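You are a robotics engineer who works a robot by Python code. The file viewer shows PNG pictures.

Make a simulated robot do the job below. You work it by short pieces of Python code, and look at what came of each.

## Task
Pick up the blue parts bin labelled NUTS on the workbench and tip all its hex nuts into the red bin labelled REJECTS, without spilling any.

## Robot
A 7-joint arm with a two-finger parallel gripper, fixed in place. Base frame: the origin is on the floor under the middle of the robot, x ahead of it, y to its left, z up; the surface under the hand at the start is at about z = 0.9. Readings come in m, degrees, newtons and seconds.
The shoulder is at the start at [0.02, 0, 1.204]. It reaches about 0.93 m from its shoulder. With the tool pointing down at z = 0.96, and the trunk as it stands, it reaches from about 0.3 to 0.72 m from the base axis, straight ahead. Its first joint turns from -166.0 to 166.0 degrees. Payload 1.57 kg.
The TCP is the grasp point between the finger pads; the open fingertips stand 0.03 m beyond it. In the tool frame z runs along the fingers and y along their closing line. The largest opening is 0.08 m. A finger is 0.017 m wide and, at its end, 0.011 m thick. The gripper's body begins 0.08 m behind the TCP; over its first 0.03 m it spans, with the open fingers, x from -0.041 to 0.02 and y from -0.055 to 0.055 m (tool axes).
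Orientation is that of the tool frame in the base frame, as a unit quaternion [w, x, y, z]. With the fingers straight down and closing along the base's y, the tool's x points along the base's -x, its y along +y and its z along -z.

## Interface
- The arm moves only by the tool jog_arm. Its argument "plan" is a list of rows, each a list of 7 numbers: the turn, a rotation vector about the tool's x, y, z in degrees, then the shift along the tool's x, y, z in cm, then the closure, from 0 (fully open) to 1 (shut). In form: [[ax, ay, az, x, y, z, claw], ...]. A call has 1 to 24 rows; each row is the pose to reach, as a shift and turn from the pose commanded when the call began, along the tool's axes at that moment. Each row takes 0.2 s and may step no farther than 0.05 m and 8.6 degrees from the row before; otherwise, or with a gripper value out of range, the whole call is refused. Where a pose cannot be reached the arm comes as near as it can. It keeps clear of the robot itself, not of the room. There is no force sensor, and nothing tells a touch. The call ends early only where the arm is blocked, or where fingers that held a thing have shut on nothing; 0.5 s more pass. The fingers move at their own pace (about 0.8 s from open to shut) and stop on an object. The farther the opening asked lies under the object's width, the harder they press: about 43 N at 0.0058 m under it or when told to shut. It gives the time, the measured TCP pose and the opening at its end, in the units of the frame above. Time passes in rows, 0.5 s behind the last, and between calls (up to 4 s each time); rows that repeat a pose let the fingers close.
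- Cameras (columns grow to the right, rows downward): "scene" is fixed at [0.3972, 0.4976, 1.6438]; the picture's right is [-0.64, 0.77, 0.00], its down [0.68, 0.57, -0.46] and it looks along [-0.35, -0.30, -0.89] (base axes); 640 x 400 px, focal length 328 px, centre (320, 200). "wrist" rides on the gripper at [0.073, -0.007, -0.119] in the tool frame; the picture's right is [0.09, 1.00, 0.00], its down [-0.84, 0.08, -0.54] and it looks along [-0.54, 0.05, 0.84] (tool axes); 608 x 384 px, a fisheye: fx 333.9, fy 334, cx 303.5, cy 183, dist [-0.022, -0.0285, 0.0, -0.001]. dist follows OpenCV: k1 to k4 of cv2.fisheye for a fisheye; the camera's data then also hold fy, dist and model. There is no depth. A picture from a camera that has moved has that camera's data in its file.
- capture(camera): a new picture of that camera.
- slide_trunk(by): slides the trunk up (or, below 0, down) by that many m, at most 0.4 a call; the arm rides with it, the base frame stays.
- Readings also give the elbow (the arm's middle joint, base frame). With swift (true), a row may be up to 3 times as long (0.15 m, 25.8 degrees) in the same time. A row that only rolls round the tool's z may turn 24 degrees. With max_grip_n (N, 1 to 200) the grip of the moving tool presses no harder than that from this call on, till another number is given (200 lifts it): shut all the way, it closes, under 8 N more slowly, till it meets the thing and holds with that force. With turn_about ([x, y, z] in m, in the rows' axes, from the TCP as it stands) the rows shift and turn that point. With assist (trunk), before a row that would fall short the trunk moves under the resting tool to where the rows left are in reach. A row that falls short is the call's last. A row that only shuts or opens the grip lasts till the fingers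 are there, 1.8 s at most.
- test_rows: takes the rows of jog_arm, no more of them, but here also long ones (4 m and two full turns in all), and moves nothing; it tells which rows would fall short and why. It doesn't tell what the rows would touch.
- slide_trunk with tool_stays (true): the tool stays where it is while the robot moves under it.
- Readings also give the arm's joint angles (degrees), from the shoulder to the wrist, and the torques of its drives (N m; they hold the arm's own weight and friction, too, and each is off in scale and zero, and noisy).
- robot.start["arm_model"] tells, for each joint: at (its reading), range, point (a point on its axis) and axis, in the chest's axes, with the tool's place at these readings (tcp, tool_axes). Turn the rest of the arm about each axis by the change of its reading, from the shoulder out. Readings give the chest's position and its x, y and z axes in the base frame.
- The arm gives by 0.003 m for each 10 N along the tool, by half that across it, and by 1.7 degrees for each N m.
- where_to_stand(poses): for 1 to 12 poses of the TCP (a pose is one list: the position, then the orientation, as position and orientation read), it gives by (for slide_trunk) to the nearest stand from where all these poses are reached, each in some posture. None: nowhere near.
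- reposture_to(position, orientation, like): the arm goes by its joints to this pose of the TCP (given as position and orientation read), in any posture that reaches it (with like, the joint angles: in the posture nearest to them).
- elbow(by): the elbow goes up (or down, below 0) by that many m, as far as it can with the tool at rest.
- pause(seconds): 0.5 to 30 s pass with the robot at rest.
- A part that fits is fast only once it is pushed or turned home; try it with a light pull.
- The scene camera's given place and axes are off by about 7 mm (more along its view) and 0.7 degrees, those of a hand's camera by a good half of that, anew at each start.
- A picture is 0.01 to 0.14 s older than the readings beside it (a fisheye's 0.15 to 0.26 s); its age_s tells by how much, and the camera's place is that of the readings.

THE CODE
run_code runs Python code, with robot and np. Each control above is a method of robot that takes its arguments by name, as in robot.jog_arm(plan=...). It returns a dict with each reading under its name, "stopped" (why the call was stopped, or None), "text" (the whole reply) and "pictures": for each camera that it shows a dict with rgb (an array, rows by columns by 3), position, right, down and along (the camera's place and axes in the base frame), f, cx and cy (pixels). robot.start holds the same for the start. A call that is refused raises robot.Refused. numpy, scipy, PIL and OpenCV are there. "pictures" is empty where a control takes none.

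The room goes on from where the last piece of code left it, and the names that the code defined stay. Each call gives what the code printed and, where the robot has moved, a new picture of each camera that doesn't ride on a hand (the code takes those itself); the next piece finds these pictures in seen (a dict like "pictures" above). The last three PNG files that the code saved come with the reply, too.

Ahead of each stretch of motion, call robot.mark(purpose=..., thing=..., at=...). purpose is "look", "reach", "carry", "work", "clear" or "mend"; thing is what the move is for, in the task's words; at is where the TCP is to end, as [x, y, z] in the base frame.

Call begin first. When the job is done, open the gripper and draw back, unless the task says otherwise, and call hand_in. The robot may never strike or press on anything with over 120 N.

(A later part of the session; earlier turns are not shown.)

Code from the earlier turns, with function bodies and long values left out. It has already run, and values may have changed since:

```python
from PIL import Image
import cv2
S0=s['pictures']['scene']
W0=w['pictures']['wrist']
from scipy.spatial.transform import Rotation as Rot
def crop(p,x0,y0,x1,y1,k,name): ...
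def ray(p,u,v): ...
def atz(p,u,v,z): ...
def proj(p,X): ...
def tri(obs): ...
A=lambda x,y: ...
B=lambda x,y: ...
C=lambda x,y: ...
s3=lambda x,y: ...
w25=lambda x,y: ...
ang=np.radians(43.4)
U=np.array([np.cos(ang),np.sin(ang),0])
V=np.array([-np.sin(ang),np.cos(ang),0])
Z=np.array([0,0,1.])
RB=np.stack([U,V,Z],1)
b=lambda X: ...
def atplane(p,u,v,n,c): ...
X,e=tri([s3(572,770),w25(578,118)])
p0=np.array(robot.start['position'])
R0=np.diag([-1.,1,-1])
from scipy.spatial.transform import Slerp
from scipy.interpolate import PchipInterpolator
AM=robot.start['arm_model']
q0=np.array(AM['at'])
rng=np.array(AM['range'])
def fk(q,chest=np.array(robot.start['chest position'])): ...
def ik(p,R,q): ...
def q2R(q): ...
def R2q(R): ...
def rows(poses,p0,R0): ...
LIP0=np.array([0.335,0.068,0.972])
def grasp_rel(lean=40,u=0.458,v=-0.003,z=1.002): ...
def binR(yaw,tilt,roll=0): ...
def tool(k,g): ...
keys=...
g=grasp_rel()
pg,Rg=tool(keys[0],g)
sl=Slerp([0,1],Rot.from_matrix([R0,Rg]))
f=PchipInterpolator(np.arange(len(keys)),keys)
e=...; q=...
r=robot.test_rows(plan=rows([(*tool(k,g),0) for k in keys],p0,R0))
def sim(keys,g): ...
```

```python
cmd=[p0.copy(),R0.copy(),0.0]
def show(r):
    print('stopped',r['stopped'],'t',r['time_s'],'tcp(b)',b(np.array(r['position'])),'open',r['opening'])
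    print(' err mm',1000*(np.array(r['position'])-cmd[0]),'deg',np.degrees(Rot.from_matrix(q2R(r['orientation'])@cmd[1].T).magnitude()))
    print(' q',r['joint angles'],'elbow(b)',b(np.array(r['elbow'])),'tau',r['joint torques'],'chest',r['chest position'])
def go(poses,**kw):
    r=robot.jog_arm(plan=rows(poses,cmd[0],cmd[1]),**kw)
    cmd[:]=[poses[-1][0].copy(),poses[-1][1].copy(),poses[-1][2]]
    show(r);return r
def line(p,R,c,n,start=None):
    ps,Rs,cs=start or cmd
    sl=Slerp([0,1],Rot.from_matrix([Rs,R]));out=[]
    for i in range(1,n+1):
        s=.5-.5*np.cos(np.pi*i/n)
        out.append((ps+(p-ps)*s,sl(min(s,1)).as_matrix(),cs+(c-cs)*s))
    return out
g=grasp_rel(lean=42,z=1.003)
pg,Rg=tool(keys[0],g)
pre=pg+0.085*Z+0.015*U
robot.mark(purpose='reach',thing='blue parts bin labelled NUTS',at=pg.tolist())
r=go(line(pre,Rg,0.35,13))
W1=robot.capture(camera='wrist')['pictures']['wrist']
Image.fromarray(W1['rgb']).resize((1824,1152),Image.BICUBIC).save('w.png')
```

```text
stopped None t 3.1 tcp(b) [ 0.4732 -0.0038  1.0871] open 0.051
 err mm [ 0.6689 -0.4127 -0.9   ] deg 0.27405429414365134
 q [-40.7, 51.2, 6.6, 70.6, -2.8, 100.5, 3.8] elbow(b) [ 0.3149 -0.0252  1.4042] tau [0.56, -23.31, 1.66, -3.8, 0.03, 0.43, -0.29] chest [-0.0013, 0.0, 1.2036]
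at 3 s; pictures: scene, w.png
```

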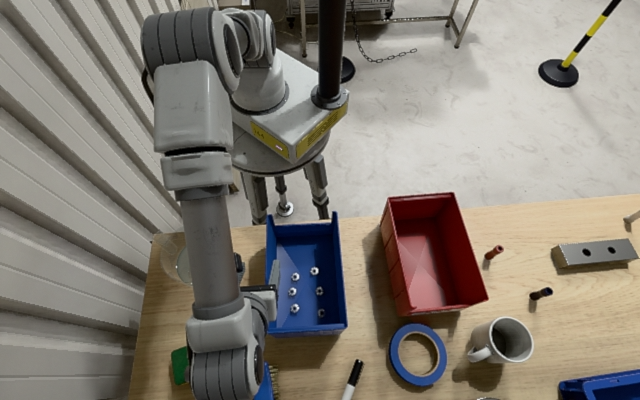

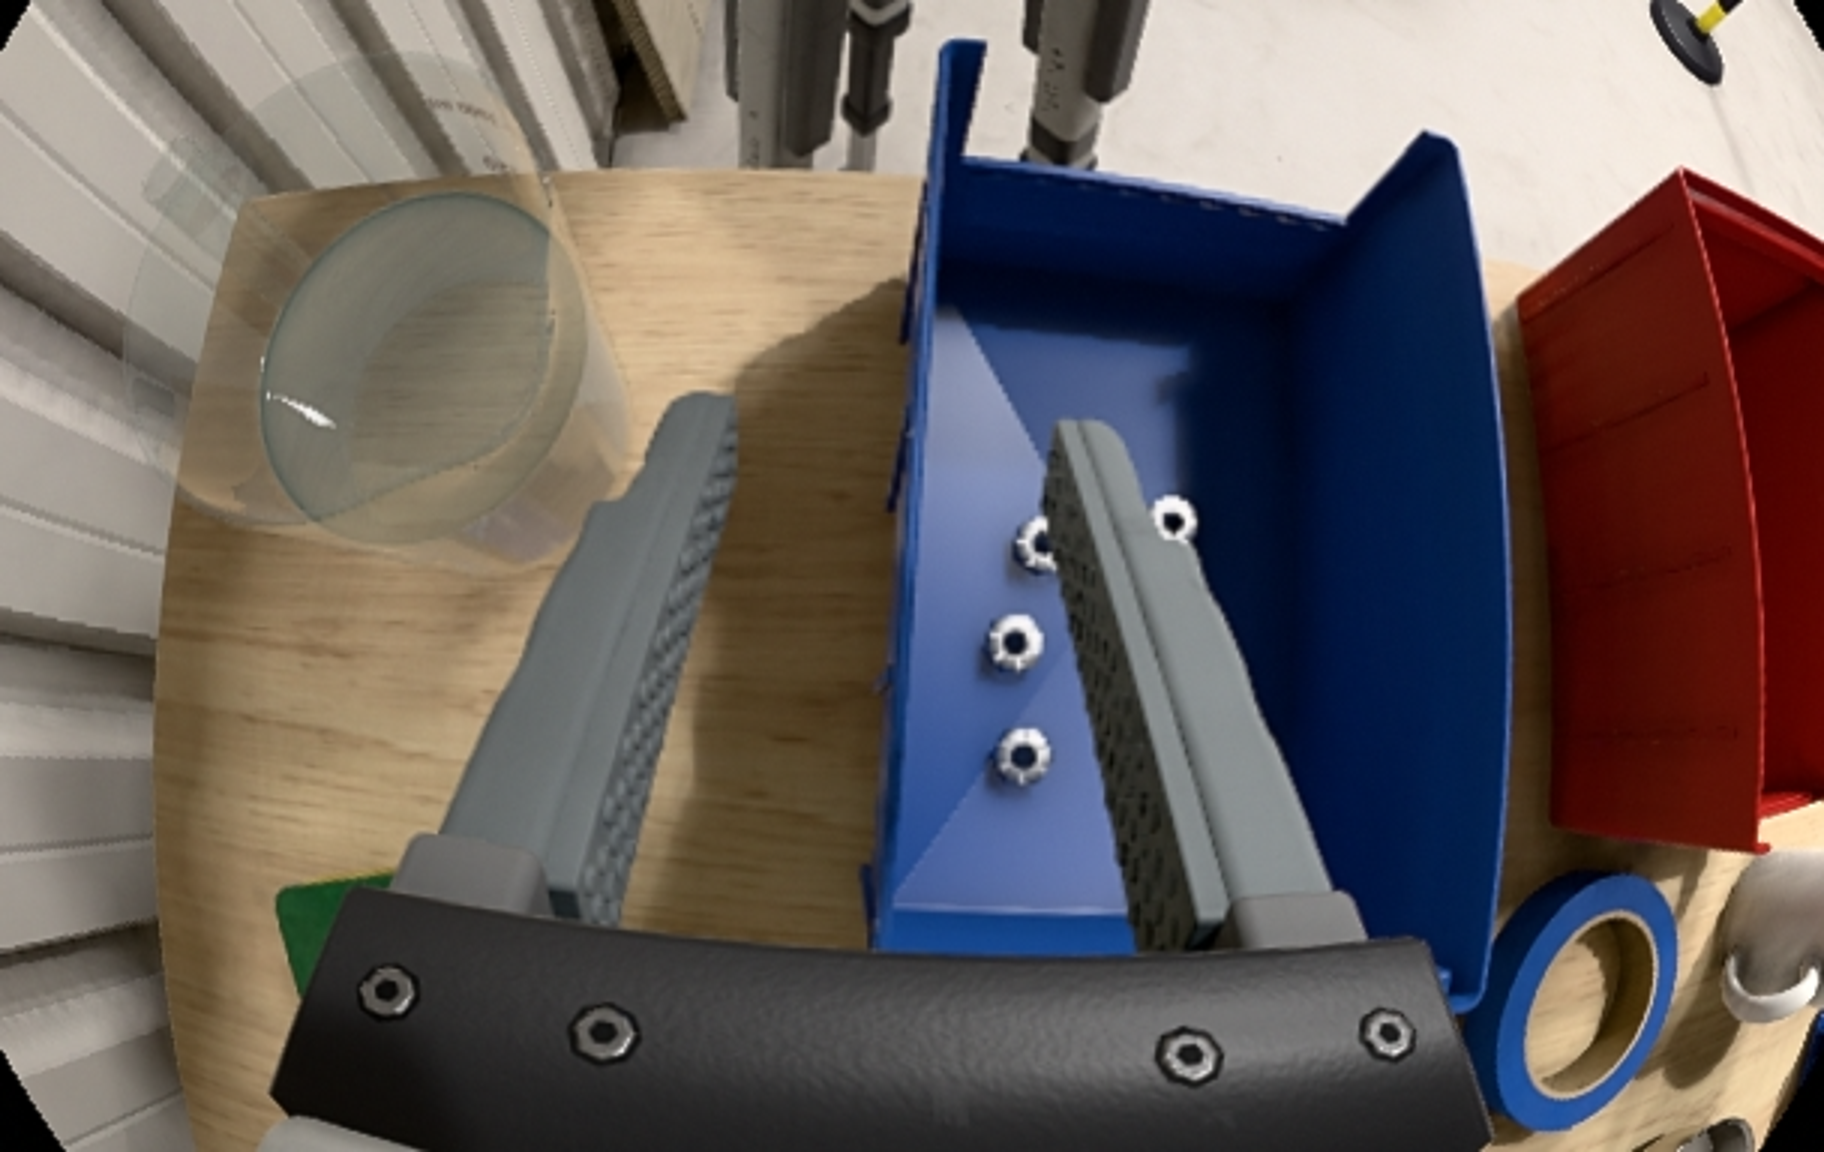

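```python
w3=lambda x,y:(W1,x/3-.5,y/3-.5)
print(b(W1['position']))
for n,o in dict(fl=[A(178,160),w3(940,42)],fr=[A(735,130),w3(1455,142)],br=[A(822,1058),w3(1480,1010),C(1238,140)],br_w=[w3(1480,1010),C(1238,140)],
   lipl=[A(243,245),w3(965,155)],lipr=[A(690,222),w3(1345,218)],nut=[A(398,906),w3(1023,753)],nutw=[C(454,85),w3(1023,753)],
   rl=[B(143,140),w3(1682,168)],rfl=[B(328,1030),w3(1760,852)],rb1=[B(80,355),w3(1518,298)],rb2=[B(228,1092),w3(1552,826)]).items():
    X,e=tri(o);print(n,b(X),e)
for q_ in((945,50),(925,350),(905,620),(884,940)):print('wall top',b(atz(*w3(*q_),1.025)))
# finger tips check
Rm=q2R(r['orientation']);pm=np.array(r['position'])
for sy in(-1,1):print((proj(W1,pm+Rm@np.array([.0085,sy*.0255,.03]))+.5)*3)
crop(W1,285,0,505,120,7,'a.png');crop(W1,270,100,340,330,6,'b.png')
```

```text
[ 0.4967 -0.0102  1.2238]
fl [ 0.3365 -0.0031  1.0259] [array([0.7, 0.5]), array([-1.8, -1.5])]
fr [0.3381 0.1407 1.029 ] [array([0.3, 0.5]), array([-0.4, -1.4])]
br [0.5629 0.1409 1.0304] [array([ 0.2, -0.5]), array([-1.2, -0.9]), array([0.9, 0.9])]
br_w [0.561  0.1387 1.0345] [array([-0.1, -1.7]), array([0.5, 0.8])]
lipl [0.3436 0.0084 0.9845] [array([0.5, 0.6]), array([-1.2, -1.6])]
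lipr [0.3397 0.1301 0.9762] [array([0.1, 0.3]), array([-0.2, -0.7])]
nut [0.5072 0.0424 0.9257] [array([ 0.4, -0.6]), array([-1.1,  1.1])]
nutw [0.5064 0.046  0.9011] [array([ 1. , -0.3]), array([-1.7, -0.6])]
rl [0.3119 0.2512 1.0292] [array([0.2, 0.4]), array([-0.2, -0.7])]
rfl [0.5374 0.2576 1.032 ] [array([ 0.2, -1.3]), array([-1. ,  2.4])]
rb1 [0.321  0.2508 0.9138] [array([-0.2, -0.8]), array([0.2, 1.6])]
rb2 [0.5345 0.2608 0.9126] [array([ 0.2, -0.8]), array([-0.6,  1.3])]
wall top [ 0.3396 -0.0002  1.025 ]
wall top [0.4208 0.0002 1.025 ]
wall top [0.4779 0.     1.025 ]
wall top [0.5428 0.0004 1.025 ]
[[754.0435 387.6573]]
[[1067.5719  413.6627]]
at 3 s; pictures: a.png, b.png
```

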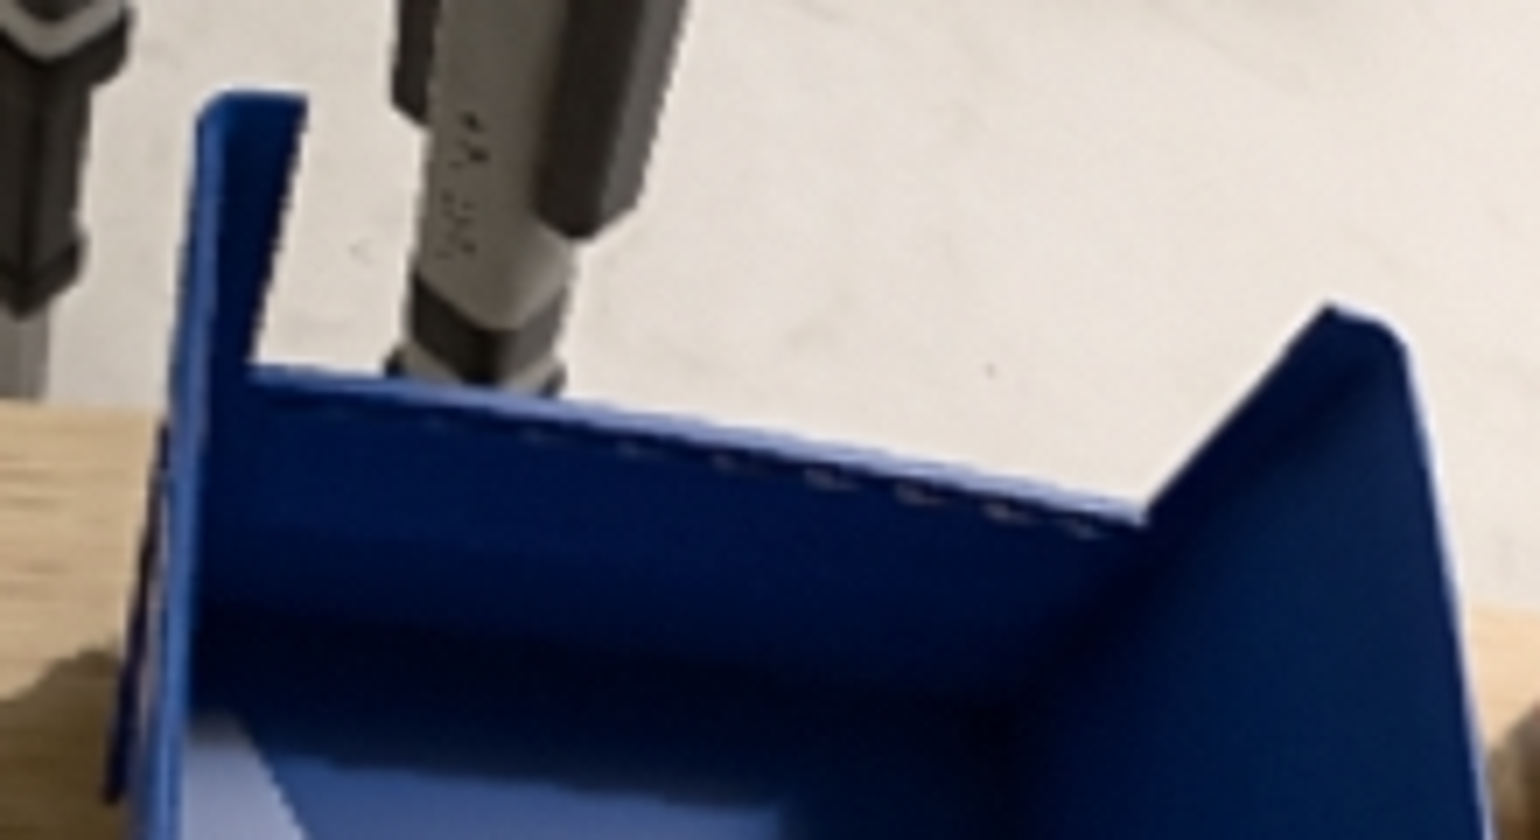

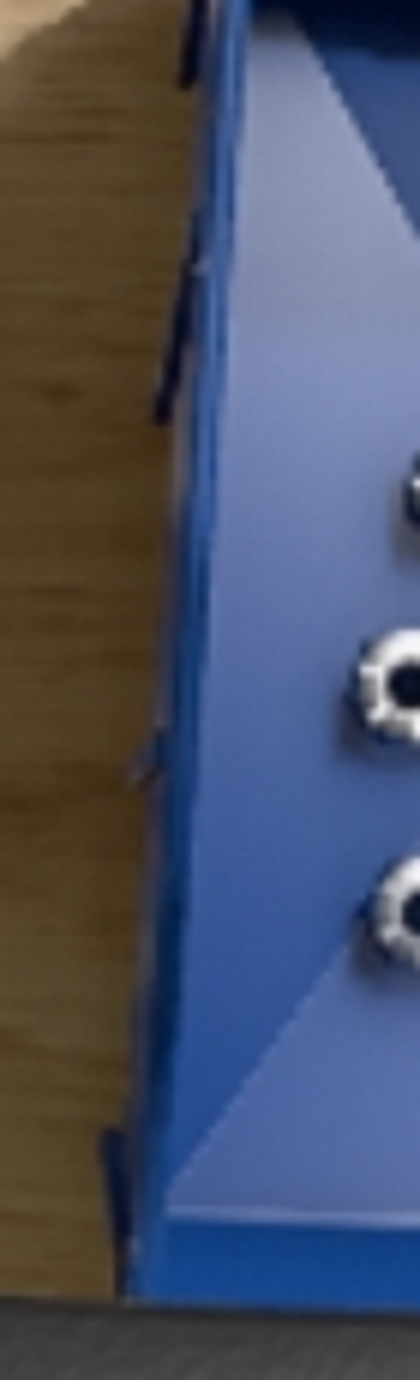

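```python
LIP0=np.array([0.336,0.071,0.975])
g=grasp_rel(lean=42,u=0.459,v=0.0012,z=1.006)
pg,Rg=tool(np.r_[LIP0,0,0],g)
ps=line(pg,Rg,0.6,7)+[(pg,Rg,1.0)]
r=go(ps)
rg=r
W2=robot.capture(camera='wrist')['pictures']['wrist']
Image.fromarray(W2['rgb']).resize((1824,1152),Image.BICUBIC).save('w.png')
```

```text
stopped None t 5.5 tcp(b) [0.4572 0.0024 1.0061] open 0.0031
 err mm [-2.1733 -0.3451  0.1   ] deg 0.8651685996697661
 q [-40.6, 56.4, 6.7, 75.7, -2.9, 89.9, 3.8] elbow(b) [ 0.3339 -0.0273  1.3747] tau [0.94, -22.22, 1.68, -3.7, -0.38, 0.32, -0.03] chest [-0.0013, 0.0001, 1.2036]
at 6 s; pictures: scene, w.png
```

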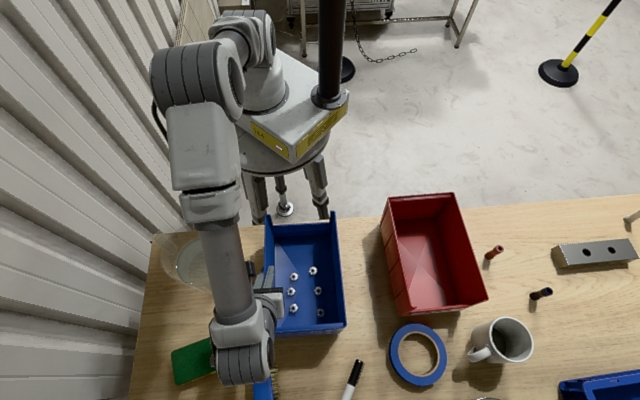

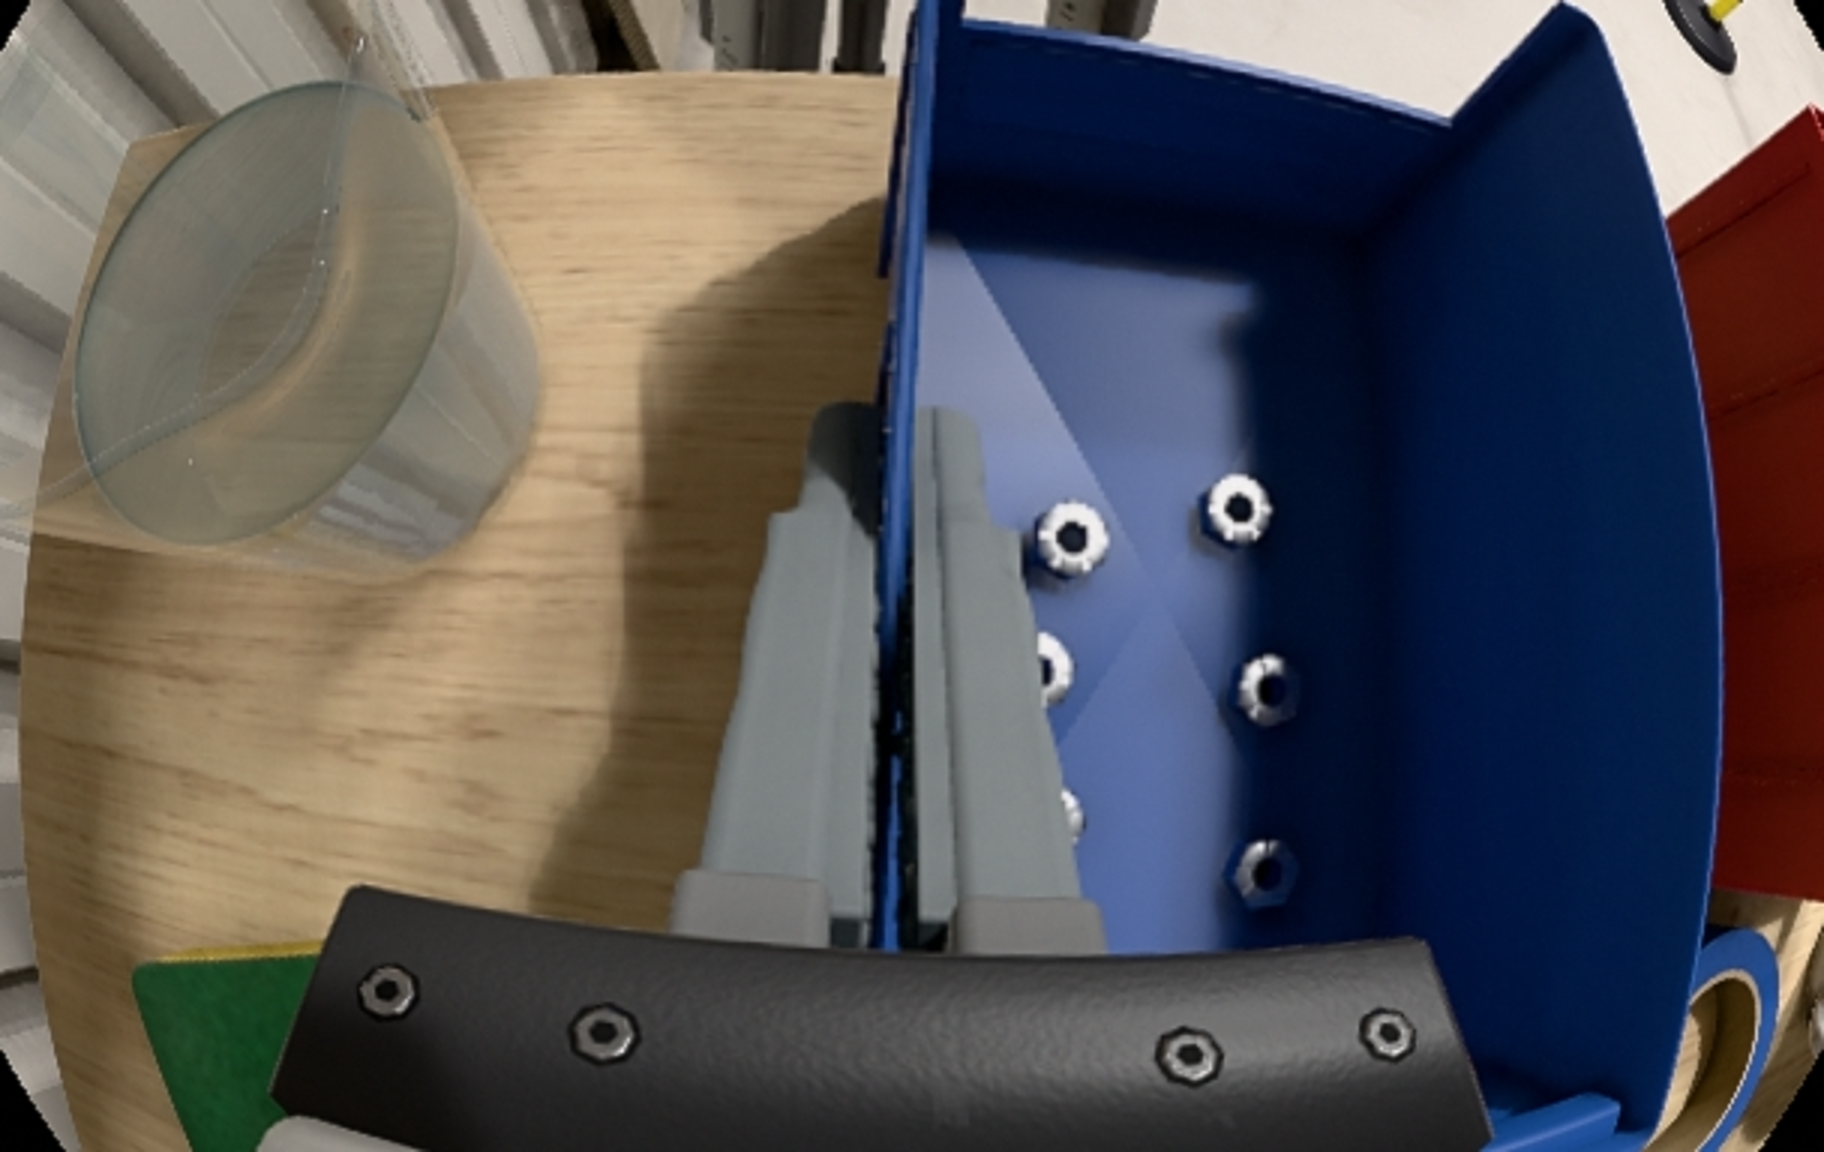

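```python
K1=np.array([.336,.085,1.14,4,3])
keys=np.array([K1,[.352,.17,1.14,32,15],[.395,.28,1.13,66,34],[.422,.34,1.105,88,58],[.422,.348,1.062,88.4,88],[.422,.352,1.05,88.4,110],[.422,.355,1.045,88.4,130]])
sim(np.vstack([np.r_[LIP0,0,0],keys]),g)
print(robot.test_rows(plan=rows([(*tool(k,g),1) for k in keys],cmd[0],cmd[1]))['text'])
K0=np.r_[LIP0,0,0]
def liftk(s):
    k=K0+(K1-K0)*s**3;k[2]=K0[2]+(K1[2]-K0[2])*s;return k
robot.mark(purpose='carry',thing='blue parts bin labelled NUTS',at=tool(keys[3],g)[0].tolist())
n=9
r=go([(*tool(liftk(.5-.5*np.cos(np.pi*i/n)),g),1.0) for i in range(1,n+1)])
W3=robot.capture(camera='wrist')['pictures']['wrist']
Image.fromarray(W3['rgb']).resize((1824,1152),Image.BICUBIC).save('w.png')
```

```text
0.0 [-41.  57.   6.  75.  -3.  90.   4.] 0.0 elbow [ 0.3331 -0.0207  1.3729] wrist [0.6096 0.0012 1.1732]
1.0 [-44.  42.   7.  71.  -3. 107.   4.] 0.0 elbow [ 0.2782 -0.0076  1.4501] wrist [0.603  0.0337 1.3523]
2.0 [-59.  42.  15.  62. -12. 104.  -3.] 0.0 elbow [0.2694 0.0664 1.4467] wrist [0.5696 0.2237 1.4022]
3.0 [-70.  45.  23.  50. -19.  94. -21.] 0.0 elbow [0.2559 0.1249 1.4341] wrist [0.5059 0.3575 1.4473]
4.0 [-59.  40.  35.  65. -11.  69. -44.] 0.0 elbow [0.2506 0.0724 1.4631] wrist [0.4909 0.3145 1.442 ]
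5.0 [-25.  41.  57.  96.  13.  37. -74.] 0.0 elbow [ 0.2587 -0.0661  1.4641] wrist [0.4865 0.1576 1.3423]
6.0 [ -6.  63.  72. 105.  19.  27. -97.] 0.0 elbow [ 0.2913 -0.186   1.3574] wrist [0.4839 0.0703 1.2393]
7.0 [   2.   89.   77.  106.   17.   30. -113.] 0.0 elbow [ 0.29   -0.246   1.2046] wrist [0.4826 0.0255 1.1272]
every row is in reach
stopped None t 7.7 tcp(b) [0.4605 0.0273 1.1748] open 0.003
 err mm [-3.3497  1.6041 -2.5948] deg 0.34238772699717807
 q [-43.3, 41.8, 8.7, 71.4, -3.3, 106.4, 4.8] elbow(b) [ 0.2812 -0.0059  1.4483] tau [0.12, -22.79, 2.32, -5.53, 0.37, 1.06, -0.39] chest [-0.0012, 0.0003, 1.2035]
at 8 s; pictures: scene, w.png
```

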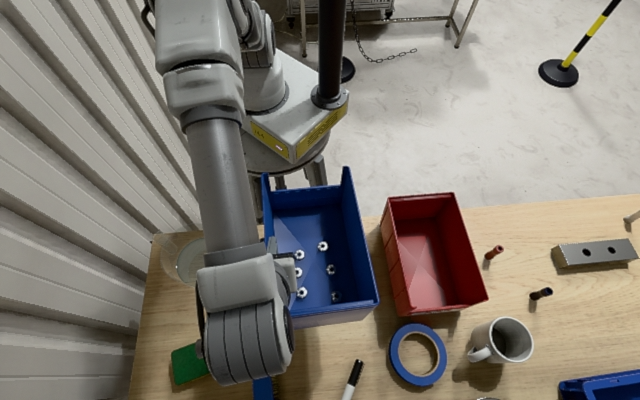

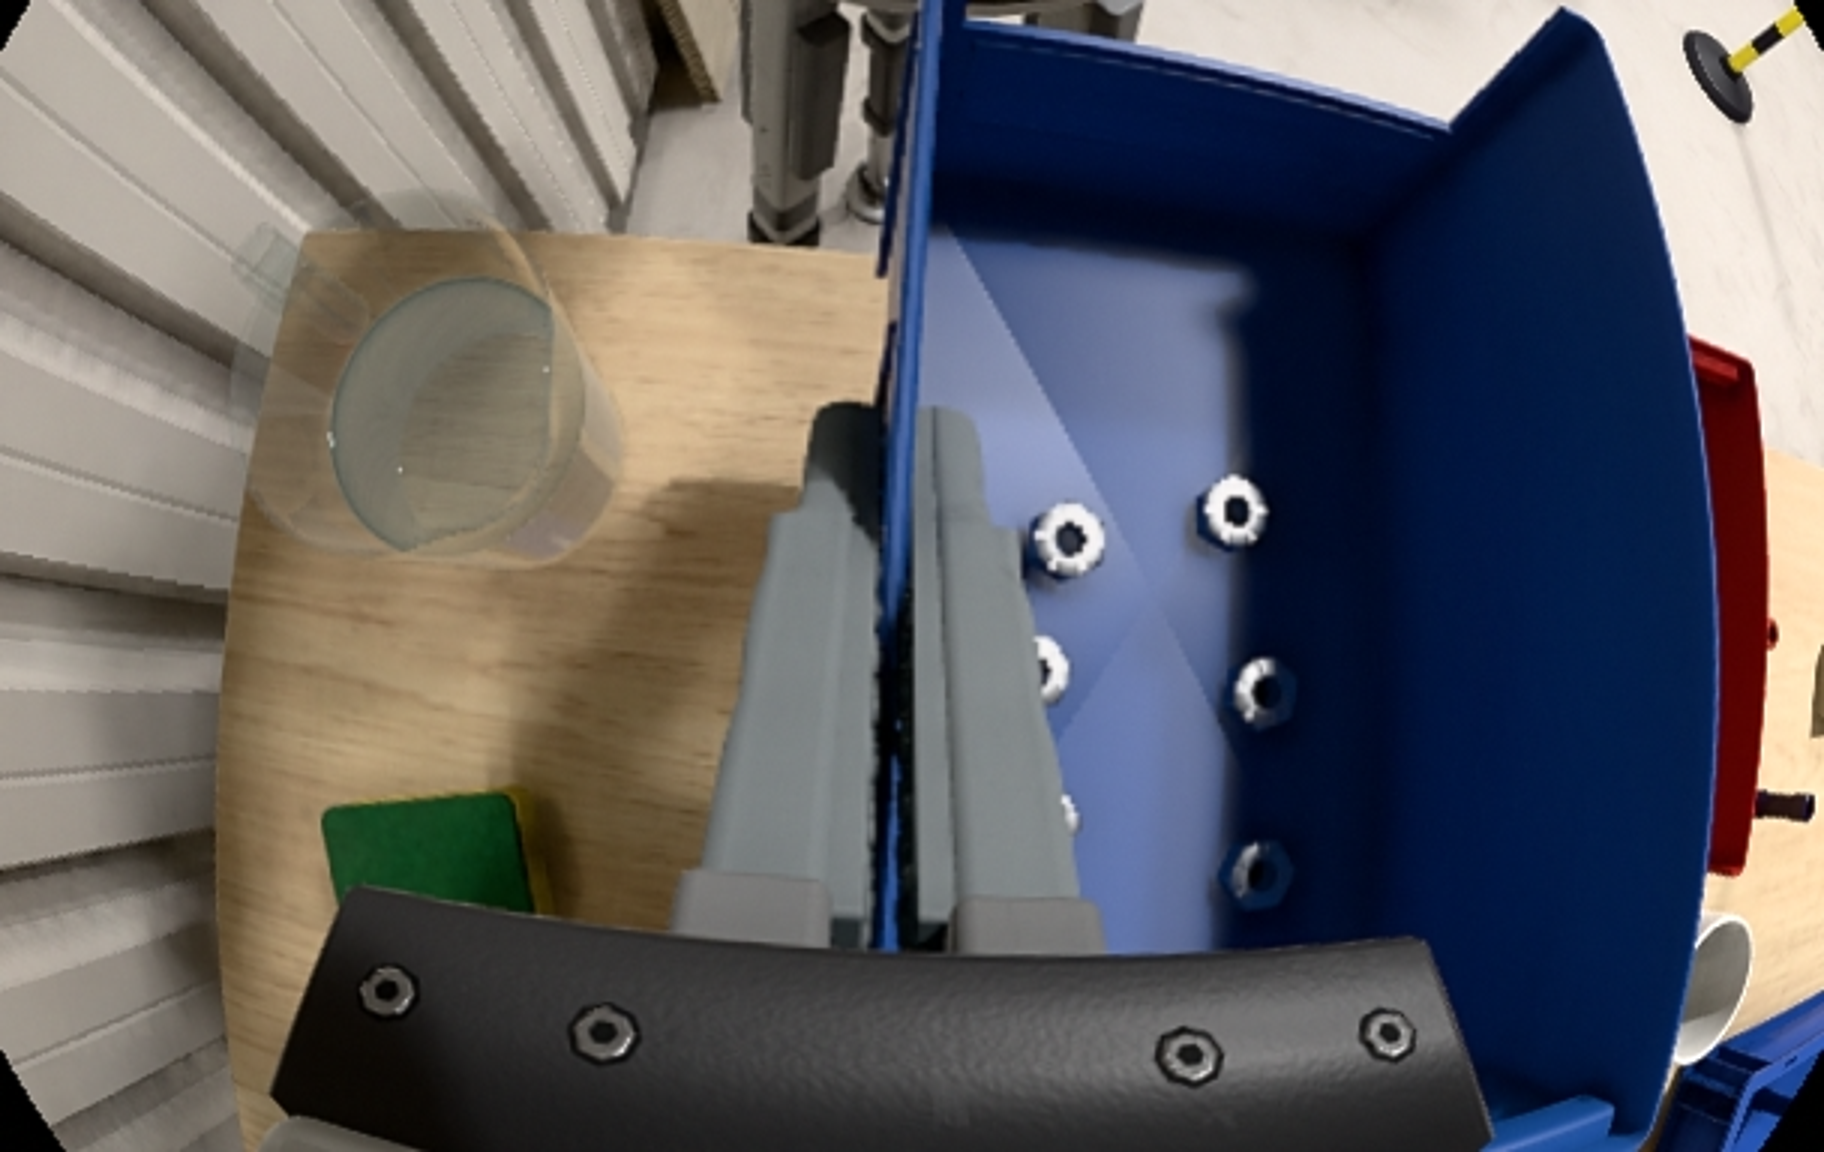

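```python
def path(ks,n,c=1.0):
    ks=np.array(ks);f=PchipInterpolator(np.arange(len(ks)),ks)
    ts=np.linspace(0,len(ks)-1,200);P=[tool(f(t),g) for t in ts]
    d=np.r_[0,np.cumsum([np.hypot(np.linalg.norm(a[0]-c_[0])/.05,np.degrees(Rot.from_matrix(a[1].T@c_[1]).magnitude())/8.6) for a,c_ in zip(P,P[1:])])]
    w=np.minimum(1,np.minimum(np.arange(1,n+1),np.arange(n,0,-1))/4);s=np.cumsum(w)/w.sum()
    kk=[f(np.interp(x*d[-1],d,ts)) for x in s]
    print('max step share',d[-1]/w.sum())
    return [(*tool(k,g),c) for k in kk],kk
corners=np.array([[x,y,z] for x in(0,.229) for y in(-.074,.074) for z in(-.075,.054)])
low=lambda k:(k[:3]+corners@binR(*k[3:]).T)[:,2].min()
ps,kk=path(keys[:4],20)
print([round(low(k),3) for k in kk])
r=go(ps)
W4=robot.capture(camera='wrist')['pictures']['wrist']
Image.fromarray(W4['rgb']).resize((1824,1152),Image.BICUBIC).save('w.png')
```

```text
max step share 0.8337932605655491
[np.float64(1.065), np.float64(1.065), np.float64(1.065), np.float64(1.066), np.float64(1.066), np.float64(1.067), np.float64(1.068), np.float64(1.068), np.float64(1.068), np.float64(1.068), np.float64(1.068), np.float64(1.068), np.float64(1.068), np.float64(1.068), np.float64(1.068), np.float64(1.067), np.float64(1.066), np.float64(1.066), np.float64(1.065), np.float64(1.065)]
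stopped None t 12.3 tcp(b) [0.494  0.3776 1.2236] open 0.003
 err mm [-0.1437  1.4819 -2.1374] deg 0.11643146200986164
 q [-58.4, 39.9, 36.1, 65.4, -11.5, 69.2, -43.1] elbow(b) [0.2498 0.0696 1.4618] tau [-0.02, -23.03, 5.83, -6.43, 0.77, -0.61, -0.21] chest [-0.0012, 0.0004, 1.2035]
at 12 s; pictures: scene, w.png
```

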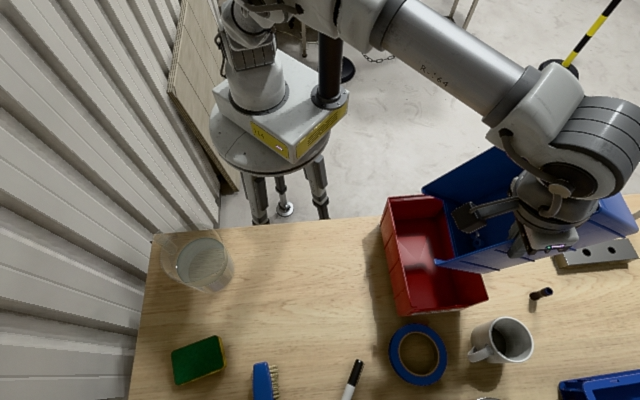

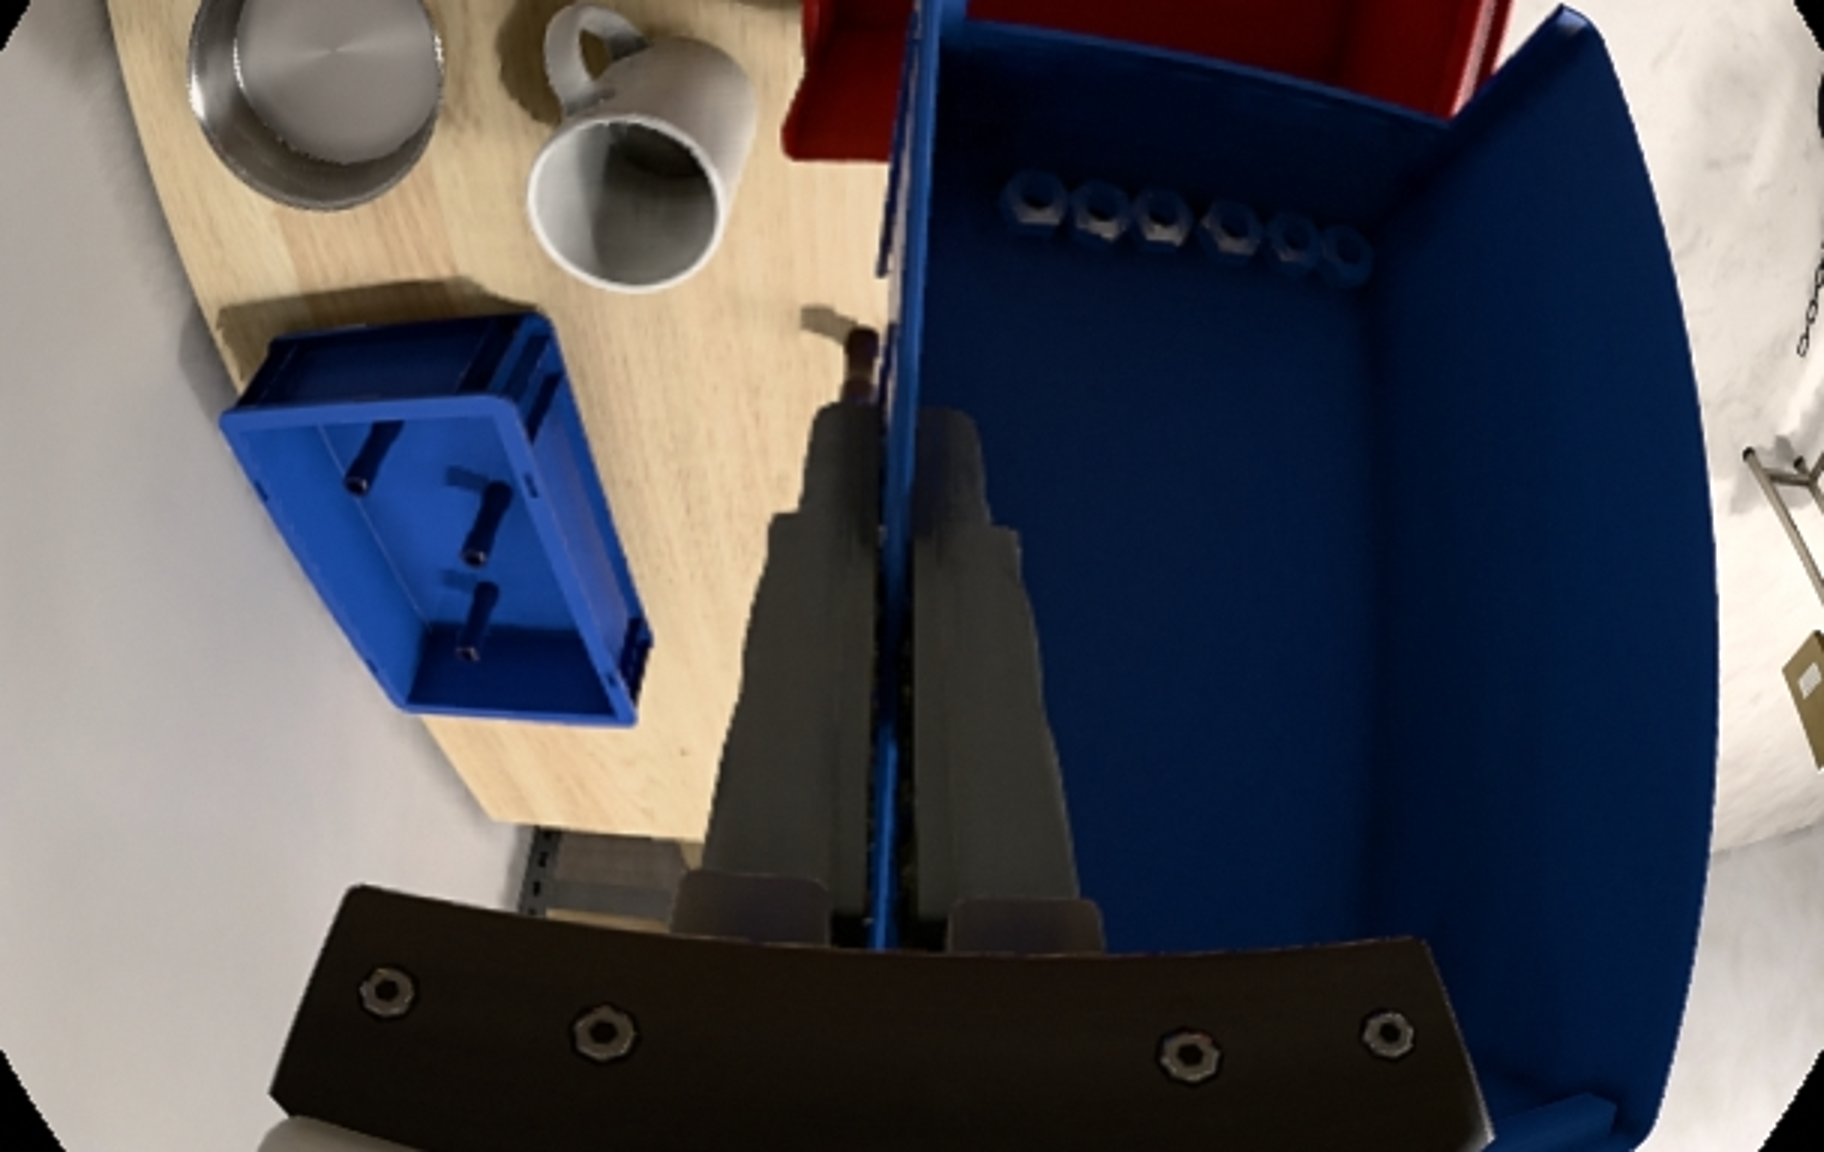

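```python
S4=seen['scene']
k=keys[3]
w4=lambda x,y:(W4,x/3-.5,y/3-.5)
print('red far front corner',b(tri([B(948,960),w4(785,158)])[0]), b(atz(*w4(785,158),1.029)))
im=cv2.resize(S4['rgb'],None,fx=5,fy=5,interpolation=cv2.INTER_CUBIC)
pts=np.vstack([corners,[[0,-.07,0],[0,.07,0]]])
for u,v in proj(S4,(k[:3]+pts@binR(*k[3:]).T)@RB.T): cv2.circle(im,(int((u+.5)*5),int((v+.5)*5)),5,(0,255,0),-1)
Image.fromarray(im[600:1700,1800:3200]).save('a.png')
ps,kk=path(keys[3:],22)
for k in kk[::3]:
    c=k[:3]+corners[:4]@binR(*k[3:]).T;p,R=tool(k,g)
    print(np.round(k,3),'bottom edge',c[0],'top corner',c[1],c[3],'cam',b(p+R@np.array([.1,0,-.11])))
```

```text
red far front corner [0.5344 0.4027 1.0444] [0.5371 0.4193 1.029 ]
max step share 0.4742798749030145
[ 0.422  0.34   1.103 88.017 58.96 ] bottom edge [0.4982 0.4019 1.0647] top corner [0.4944 0.2915 1.1312] [0.3464 0.2966 1.1312] cam [0.4886 0.247  1.3008]
[ 0.422  0.343  1.089 88.169 67.538] bottom edge [0.4982 0.4097 1.0602] top corner [0.4944 0.2905 1.1095] [0.3464 0.2953 1.1095] cam [0.488  0.2213 1.2705]
[ 0.422  0.346  1.072 88.339 78.861] bottom edge [0.4981 0.4173 1.0573] top corner [0.4944 0.2907 1.0822] [0.3465 0.295  1.0822] cam [0.4873 0.1912 1.2264]
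[ 0.422  0.348  1.06  88.4   90.198] bottom edge [0.4981 0.4214 1.0607] top corner [0.4945 0.2924 1.0602] [0.3465 0.2965 1.0602] cam [0.4867 0.1665 1.1821]
[  0.422   0.351   1.053  88.4   101.555] bottom edge [0.498  0.422  1.0685] top corner [0.4945 0.2956 1.0427] [0.3466 0.2998 1.0427] cam [0.4862 0.1482 1.1373]
[  0.422   0.352   1.049  88.4   112.924] bottom edge [0.4979 0.4195 1.0782] top corner [0.4946 0.3007 1.028 ] [0.3466 0.3048 1.028 ] cam [0.4858 0.1375 1.0917]
[  0.422   0.354   1.046  88.4   124.294] bottom edge [0.4977 0.4141 1.0881] top corner [0.4947 0.3076 1.0154] [0.3468 0.3117 1.0154] cam [0.4857 0.135  1.0456]
[  0.422   0.355   1.045  88.4   130.   ] bottom edge [0.4976 0.4104 1.0932] top corner [0.4948 0.3116 1.0103] [0.3469 0.3157 1.0103] cam [0.4857 0.1369 1.0232]
at 12 s; pictures: a.png
```

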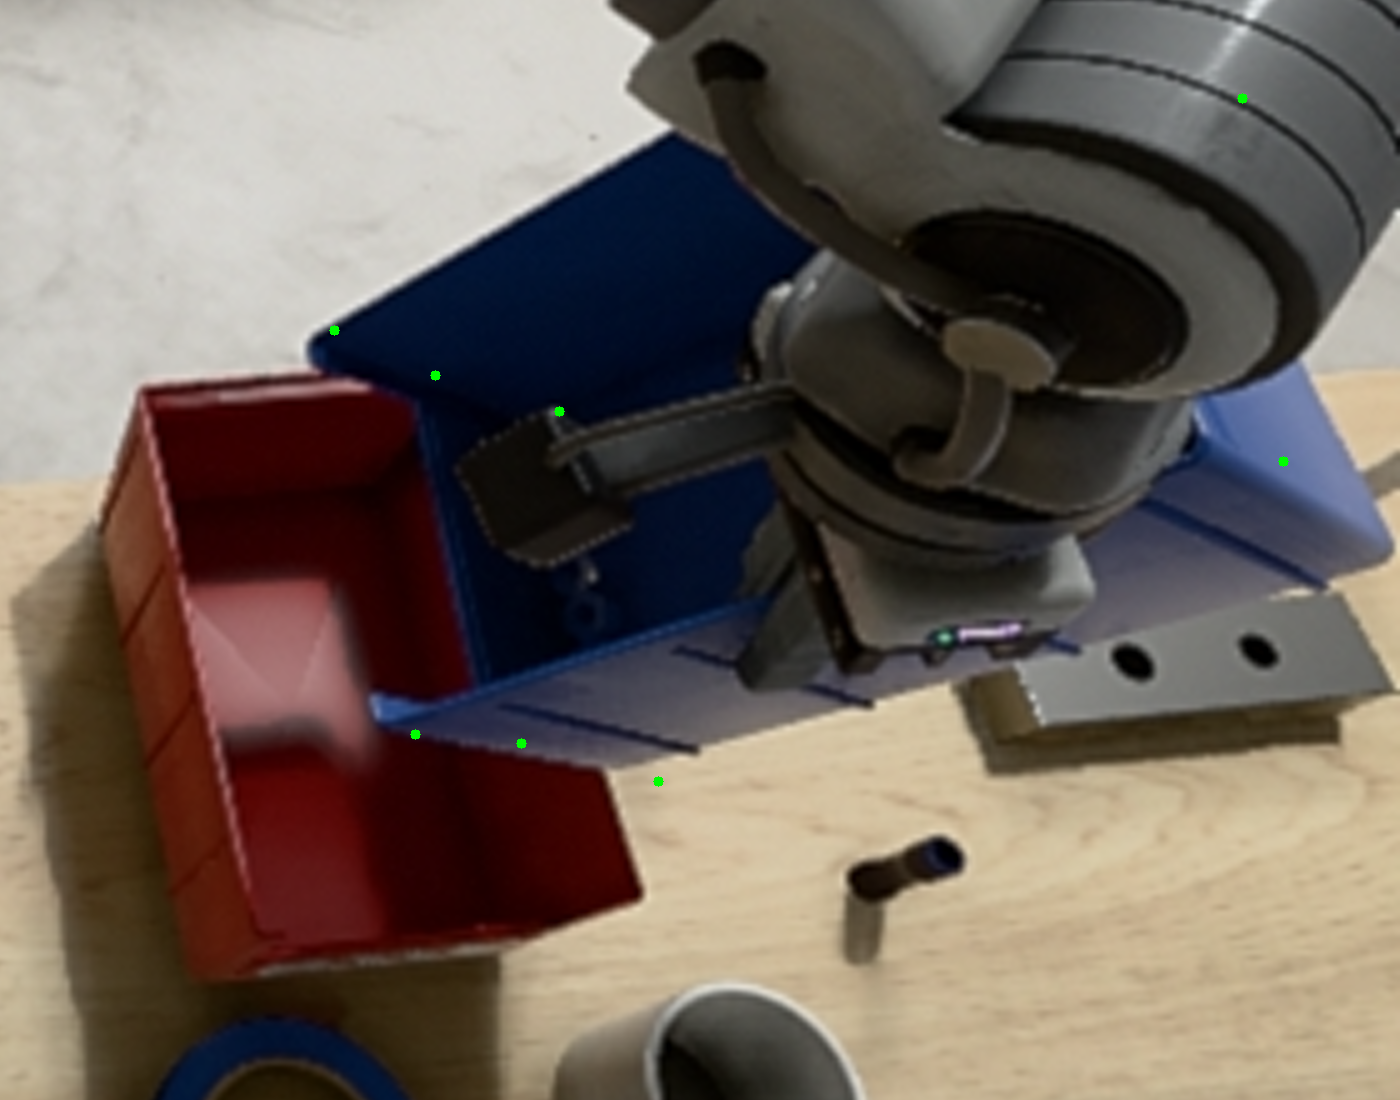

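```python
from scipy.optimize import least_squares
Wn=lambda W:(lambda x,y:(W,x/3-.5,y/3-.5))
a1,a2,a3,a4=Wn(W1),Wn(W2),Wn(W3),Wn(W4)
D=lambda x,y:(S4,360+x/5-.5,120+y/5-.5)
camR=lambda p:np.stack([p['right'],p['down'],p['along']],1)
Rtc=R0.T@camR(W0);ptc=R0.T@(W0['position']-p0)
def toolpose(W):
    R=camR(W)@Rtc.T;return W['position']-R@ptc,R
stat=dict(rff=[B(948,960),a4(785,158),a3(1745,872)],rfb=[B(675,97),a3(1753,362)],rnb=[B(143,140),a1(1682,168),a2(1812,103)],rnf=[B(328,1030),a1(1760,852)],
 sp1=[s3(655,1008),w25(790,226),a3(508,793)],sp2=[s3(513,1058),w25(712,330),a1(277,888),a2(133,965),a3(322,808)],
 tc=[w25(370,130),a1(243,198),a2(130,143),a3(305,232)],fl=[A(178,160),a1(940,42)],fr=[A(735,130),a1(1455,142)],br=[A(822,1058),a1(1480,1010),C(1238,140)],bl=[A(160,1104),C(575,565)],
 peg=[s3(1643,875),a3(1812,806)],peg2=[s3(1497,746),a3(1772,632)],mug=[s3(1535,1020),a4(627,203)],nut=[A(398,906),a1(1023,753),C(454,85)],rb2=[B(228,1092),a1(1552,826)])
hand=dict(hfr=[a4(1597,22),D(308,345)],hlr=[a4(1450,124),D(415,402)],hll=[a4(968,20),D(472,697)])
names=list(stat)+list(hand)
def adj(p,x):
    q=dict(p)
    if p.get('model')=='fisheye':
        R=camR(p)@Rot.from_rotvec(x[9:12]).as_matrix();q['position']=p['position']+camR(p)@x[6:9]
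    else:
        R=camR(p)@Rot.from_rotvec(x[3:6]).as_matrix();q['position']=p['position']+camR(p)@x[:3]
    q['right'],q['down'],q['along']=R.T;return q
def res(x):
    o=list(x[:12]/np.r_[.006,.006,.012,[np.radians(.6)]*3,[.004]*3,[np.radians(.4)]*3])
    for i,n in enumerate(names):
        for p,u,v in {**stat,**hand}[n]: o+=list((proj(adj(p,x),x[12+3*i:15+3*i])[0]-[u,v])/.7)
    pm,Rm=toolpose(W1)
    m=np.mean([proj(adj(W1,x),pm+Rm@np.array([.0085,sy*.0255,.03]))[0] for sy in(-1,1)],0)
    o+=list((m-(np.array([897,407])/3-.5))/2)
    return np.array(o)
x0=np.r_[np.zeros(12),np.concatenate([tri({**stat,**hand}[n])[0] for n in names])]
sol=least_squares(res,x0,loss='soft_l1');xs=sol.x
print(xs[:3],np.degrees(xs[3:6]),xs[6:9],np.degrees(xs[9:12]),np.sqrt(np.mean(sol.fun**2)))
PT={n:b(xs[12+3*i:15+3*i]) for i,n in enumerate(names)}
for n in names:print(n,PT[n])
k=keys[3]
for n in hand:print(n,'in bin frame',binR(*k[3:]).T@(PT[n]-k[:3]))
```

```text
[ 0.0088  0.0007 -0.0112] [ 0.2831  0.0437 -0.1053] [ 0.002  -0.0011 -0.0032] [-0.094   0.2465  0.2617] 0.8047510517479705
rff [0.5337 0.4154 1.0322]
rfb [0.3034 0.4105 1.0289]
rnb [0.3074 0.2642 1.0264]
rnf [0.538  0.2706 1.0295]
sp1 [ 0.5551 -0.1105  0.9219]
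sp2 [ 0.581  -0.1993  0.9253]
tc [ 0.3081 -0.296   0.8908]
fl [0.3309 0.0021 1.021 ]
fr [0.3326 0.151  1.024 ]
br [0.5662 0.1498 1.0273]
bl [0.566  0.0026 1.0226]
peg [0.5133 0.5735 0.9708]
peg2 [0.4167 0.5035 0.9678]
mug [0.6014 0.4587 0.9868]
nut [0.5067 0.0493 0.9104]
rb2 [0.5356 0.2742 0.9057]
hfr [0.3473 0.301  1.1307]
hlr [0.3539 0.3519 1.0919]
hll [0.4853 0.3306 1.1367]
hfr in bin frame [-0.0003  0.0733  0.0489]
hlr in bin frame [-0.0061  0.0685 -0.0151]
hll in bin frame [ 0.0231 -0.0636  0.0229]
at 12 s; pictures: none, as the robot has not moved
```

```python
keys[4:,1]+=0.008
ps,kk=path(keys[3:],22)
robot.mark(purpose='work',thing='tip the hex nuts into the red bin labelled REJECTS',at=ps[-1][0].tolist())
r=go(ps)
W5=robot.capture(camera='wrist')['pictures']['wrist']
Image.fromarray((255*(W5['rgb']/255.)**.7).astype(np.uint8)).resize((1824,1152),Image.BICUBIC).save('w.png')
S5=robot.capture(camera='scene')['pictures']['scene'];crop(S5,340,130,540,340,6,'a.png')
```

```text
max step share 0.4719167401628783
stopped None t 17.0 tcp(b) [0.4887 0.2585 1.1162] open 0.003
 err mm [-0.3623  0.0211 -3.0971] deg 0.1500524249579666
 q [1.3, 90.1, 77.8, 105.7, 14.4, 28.5, -111.1] elbow(b) [ 0.2941 -0.2426  1.1967] tau [0.39, -18.39, 14.67, 0.9, 1.17, 0.61, -0.07] chest [-0.0012, 0.0003, 1.2038]
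at 17 s; pictures: scene, w.png, a.png
```

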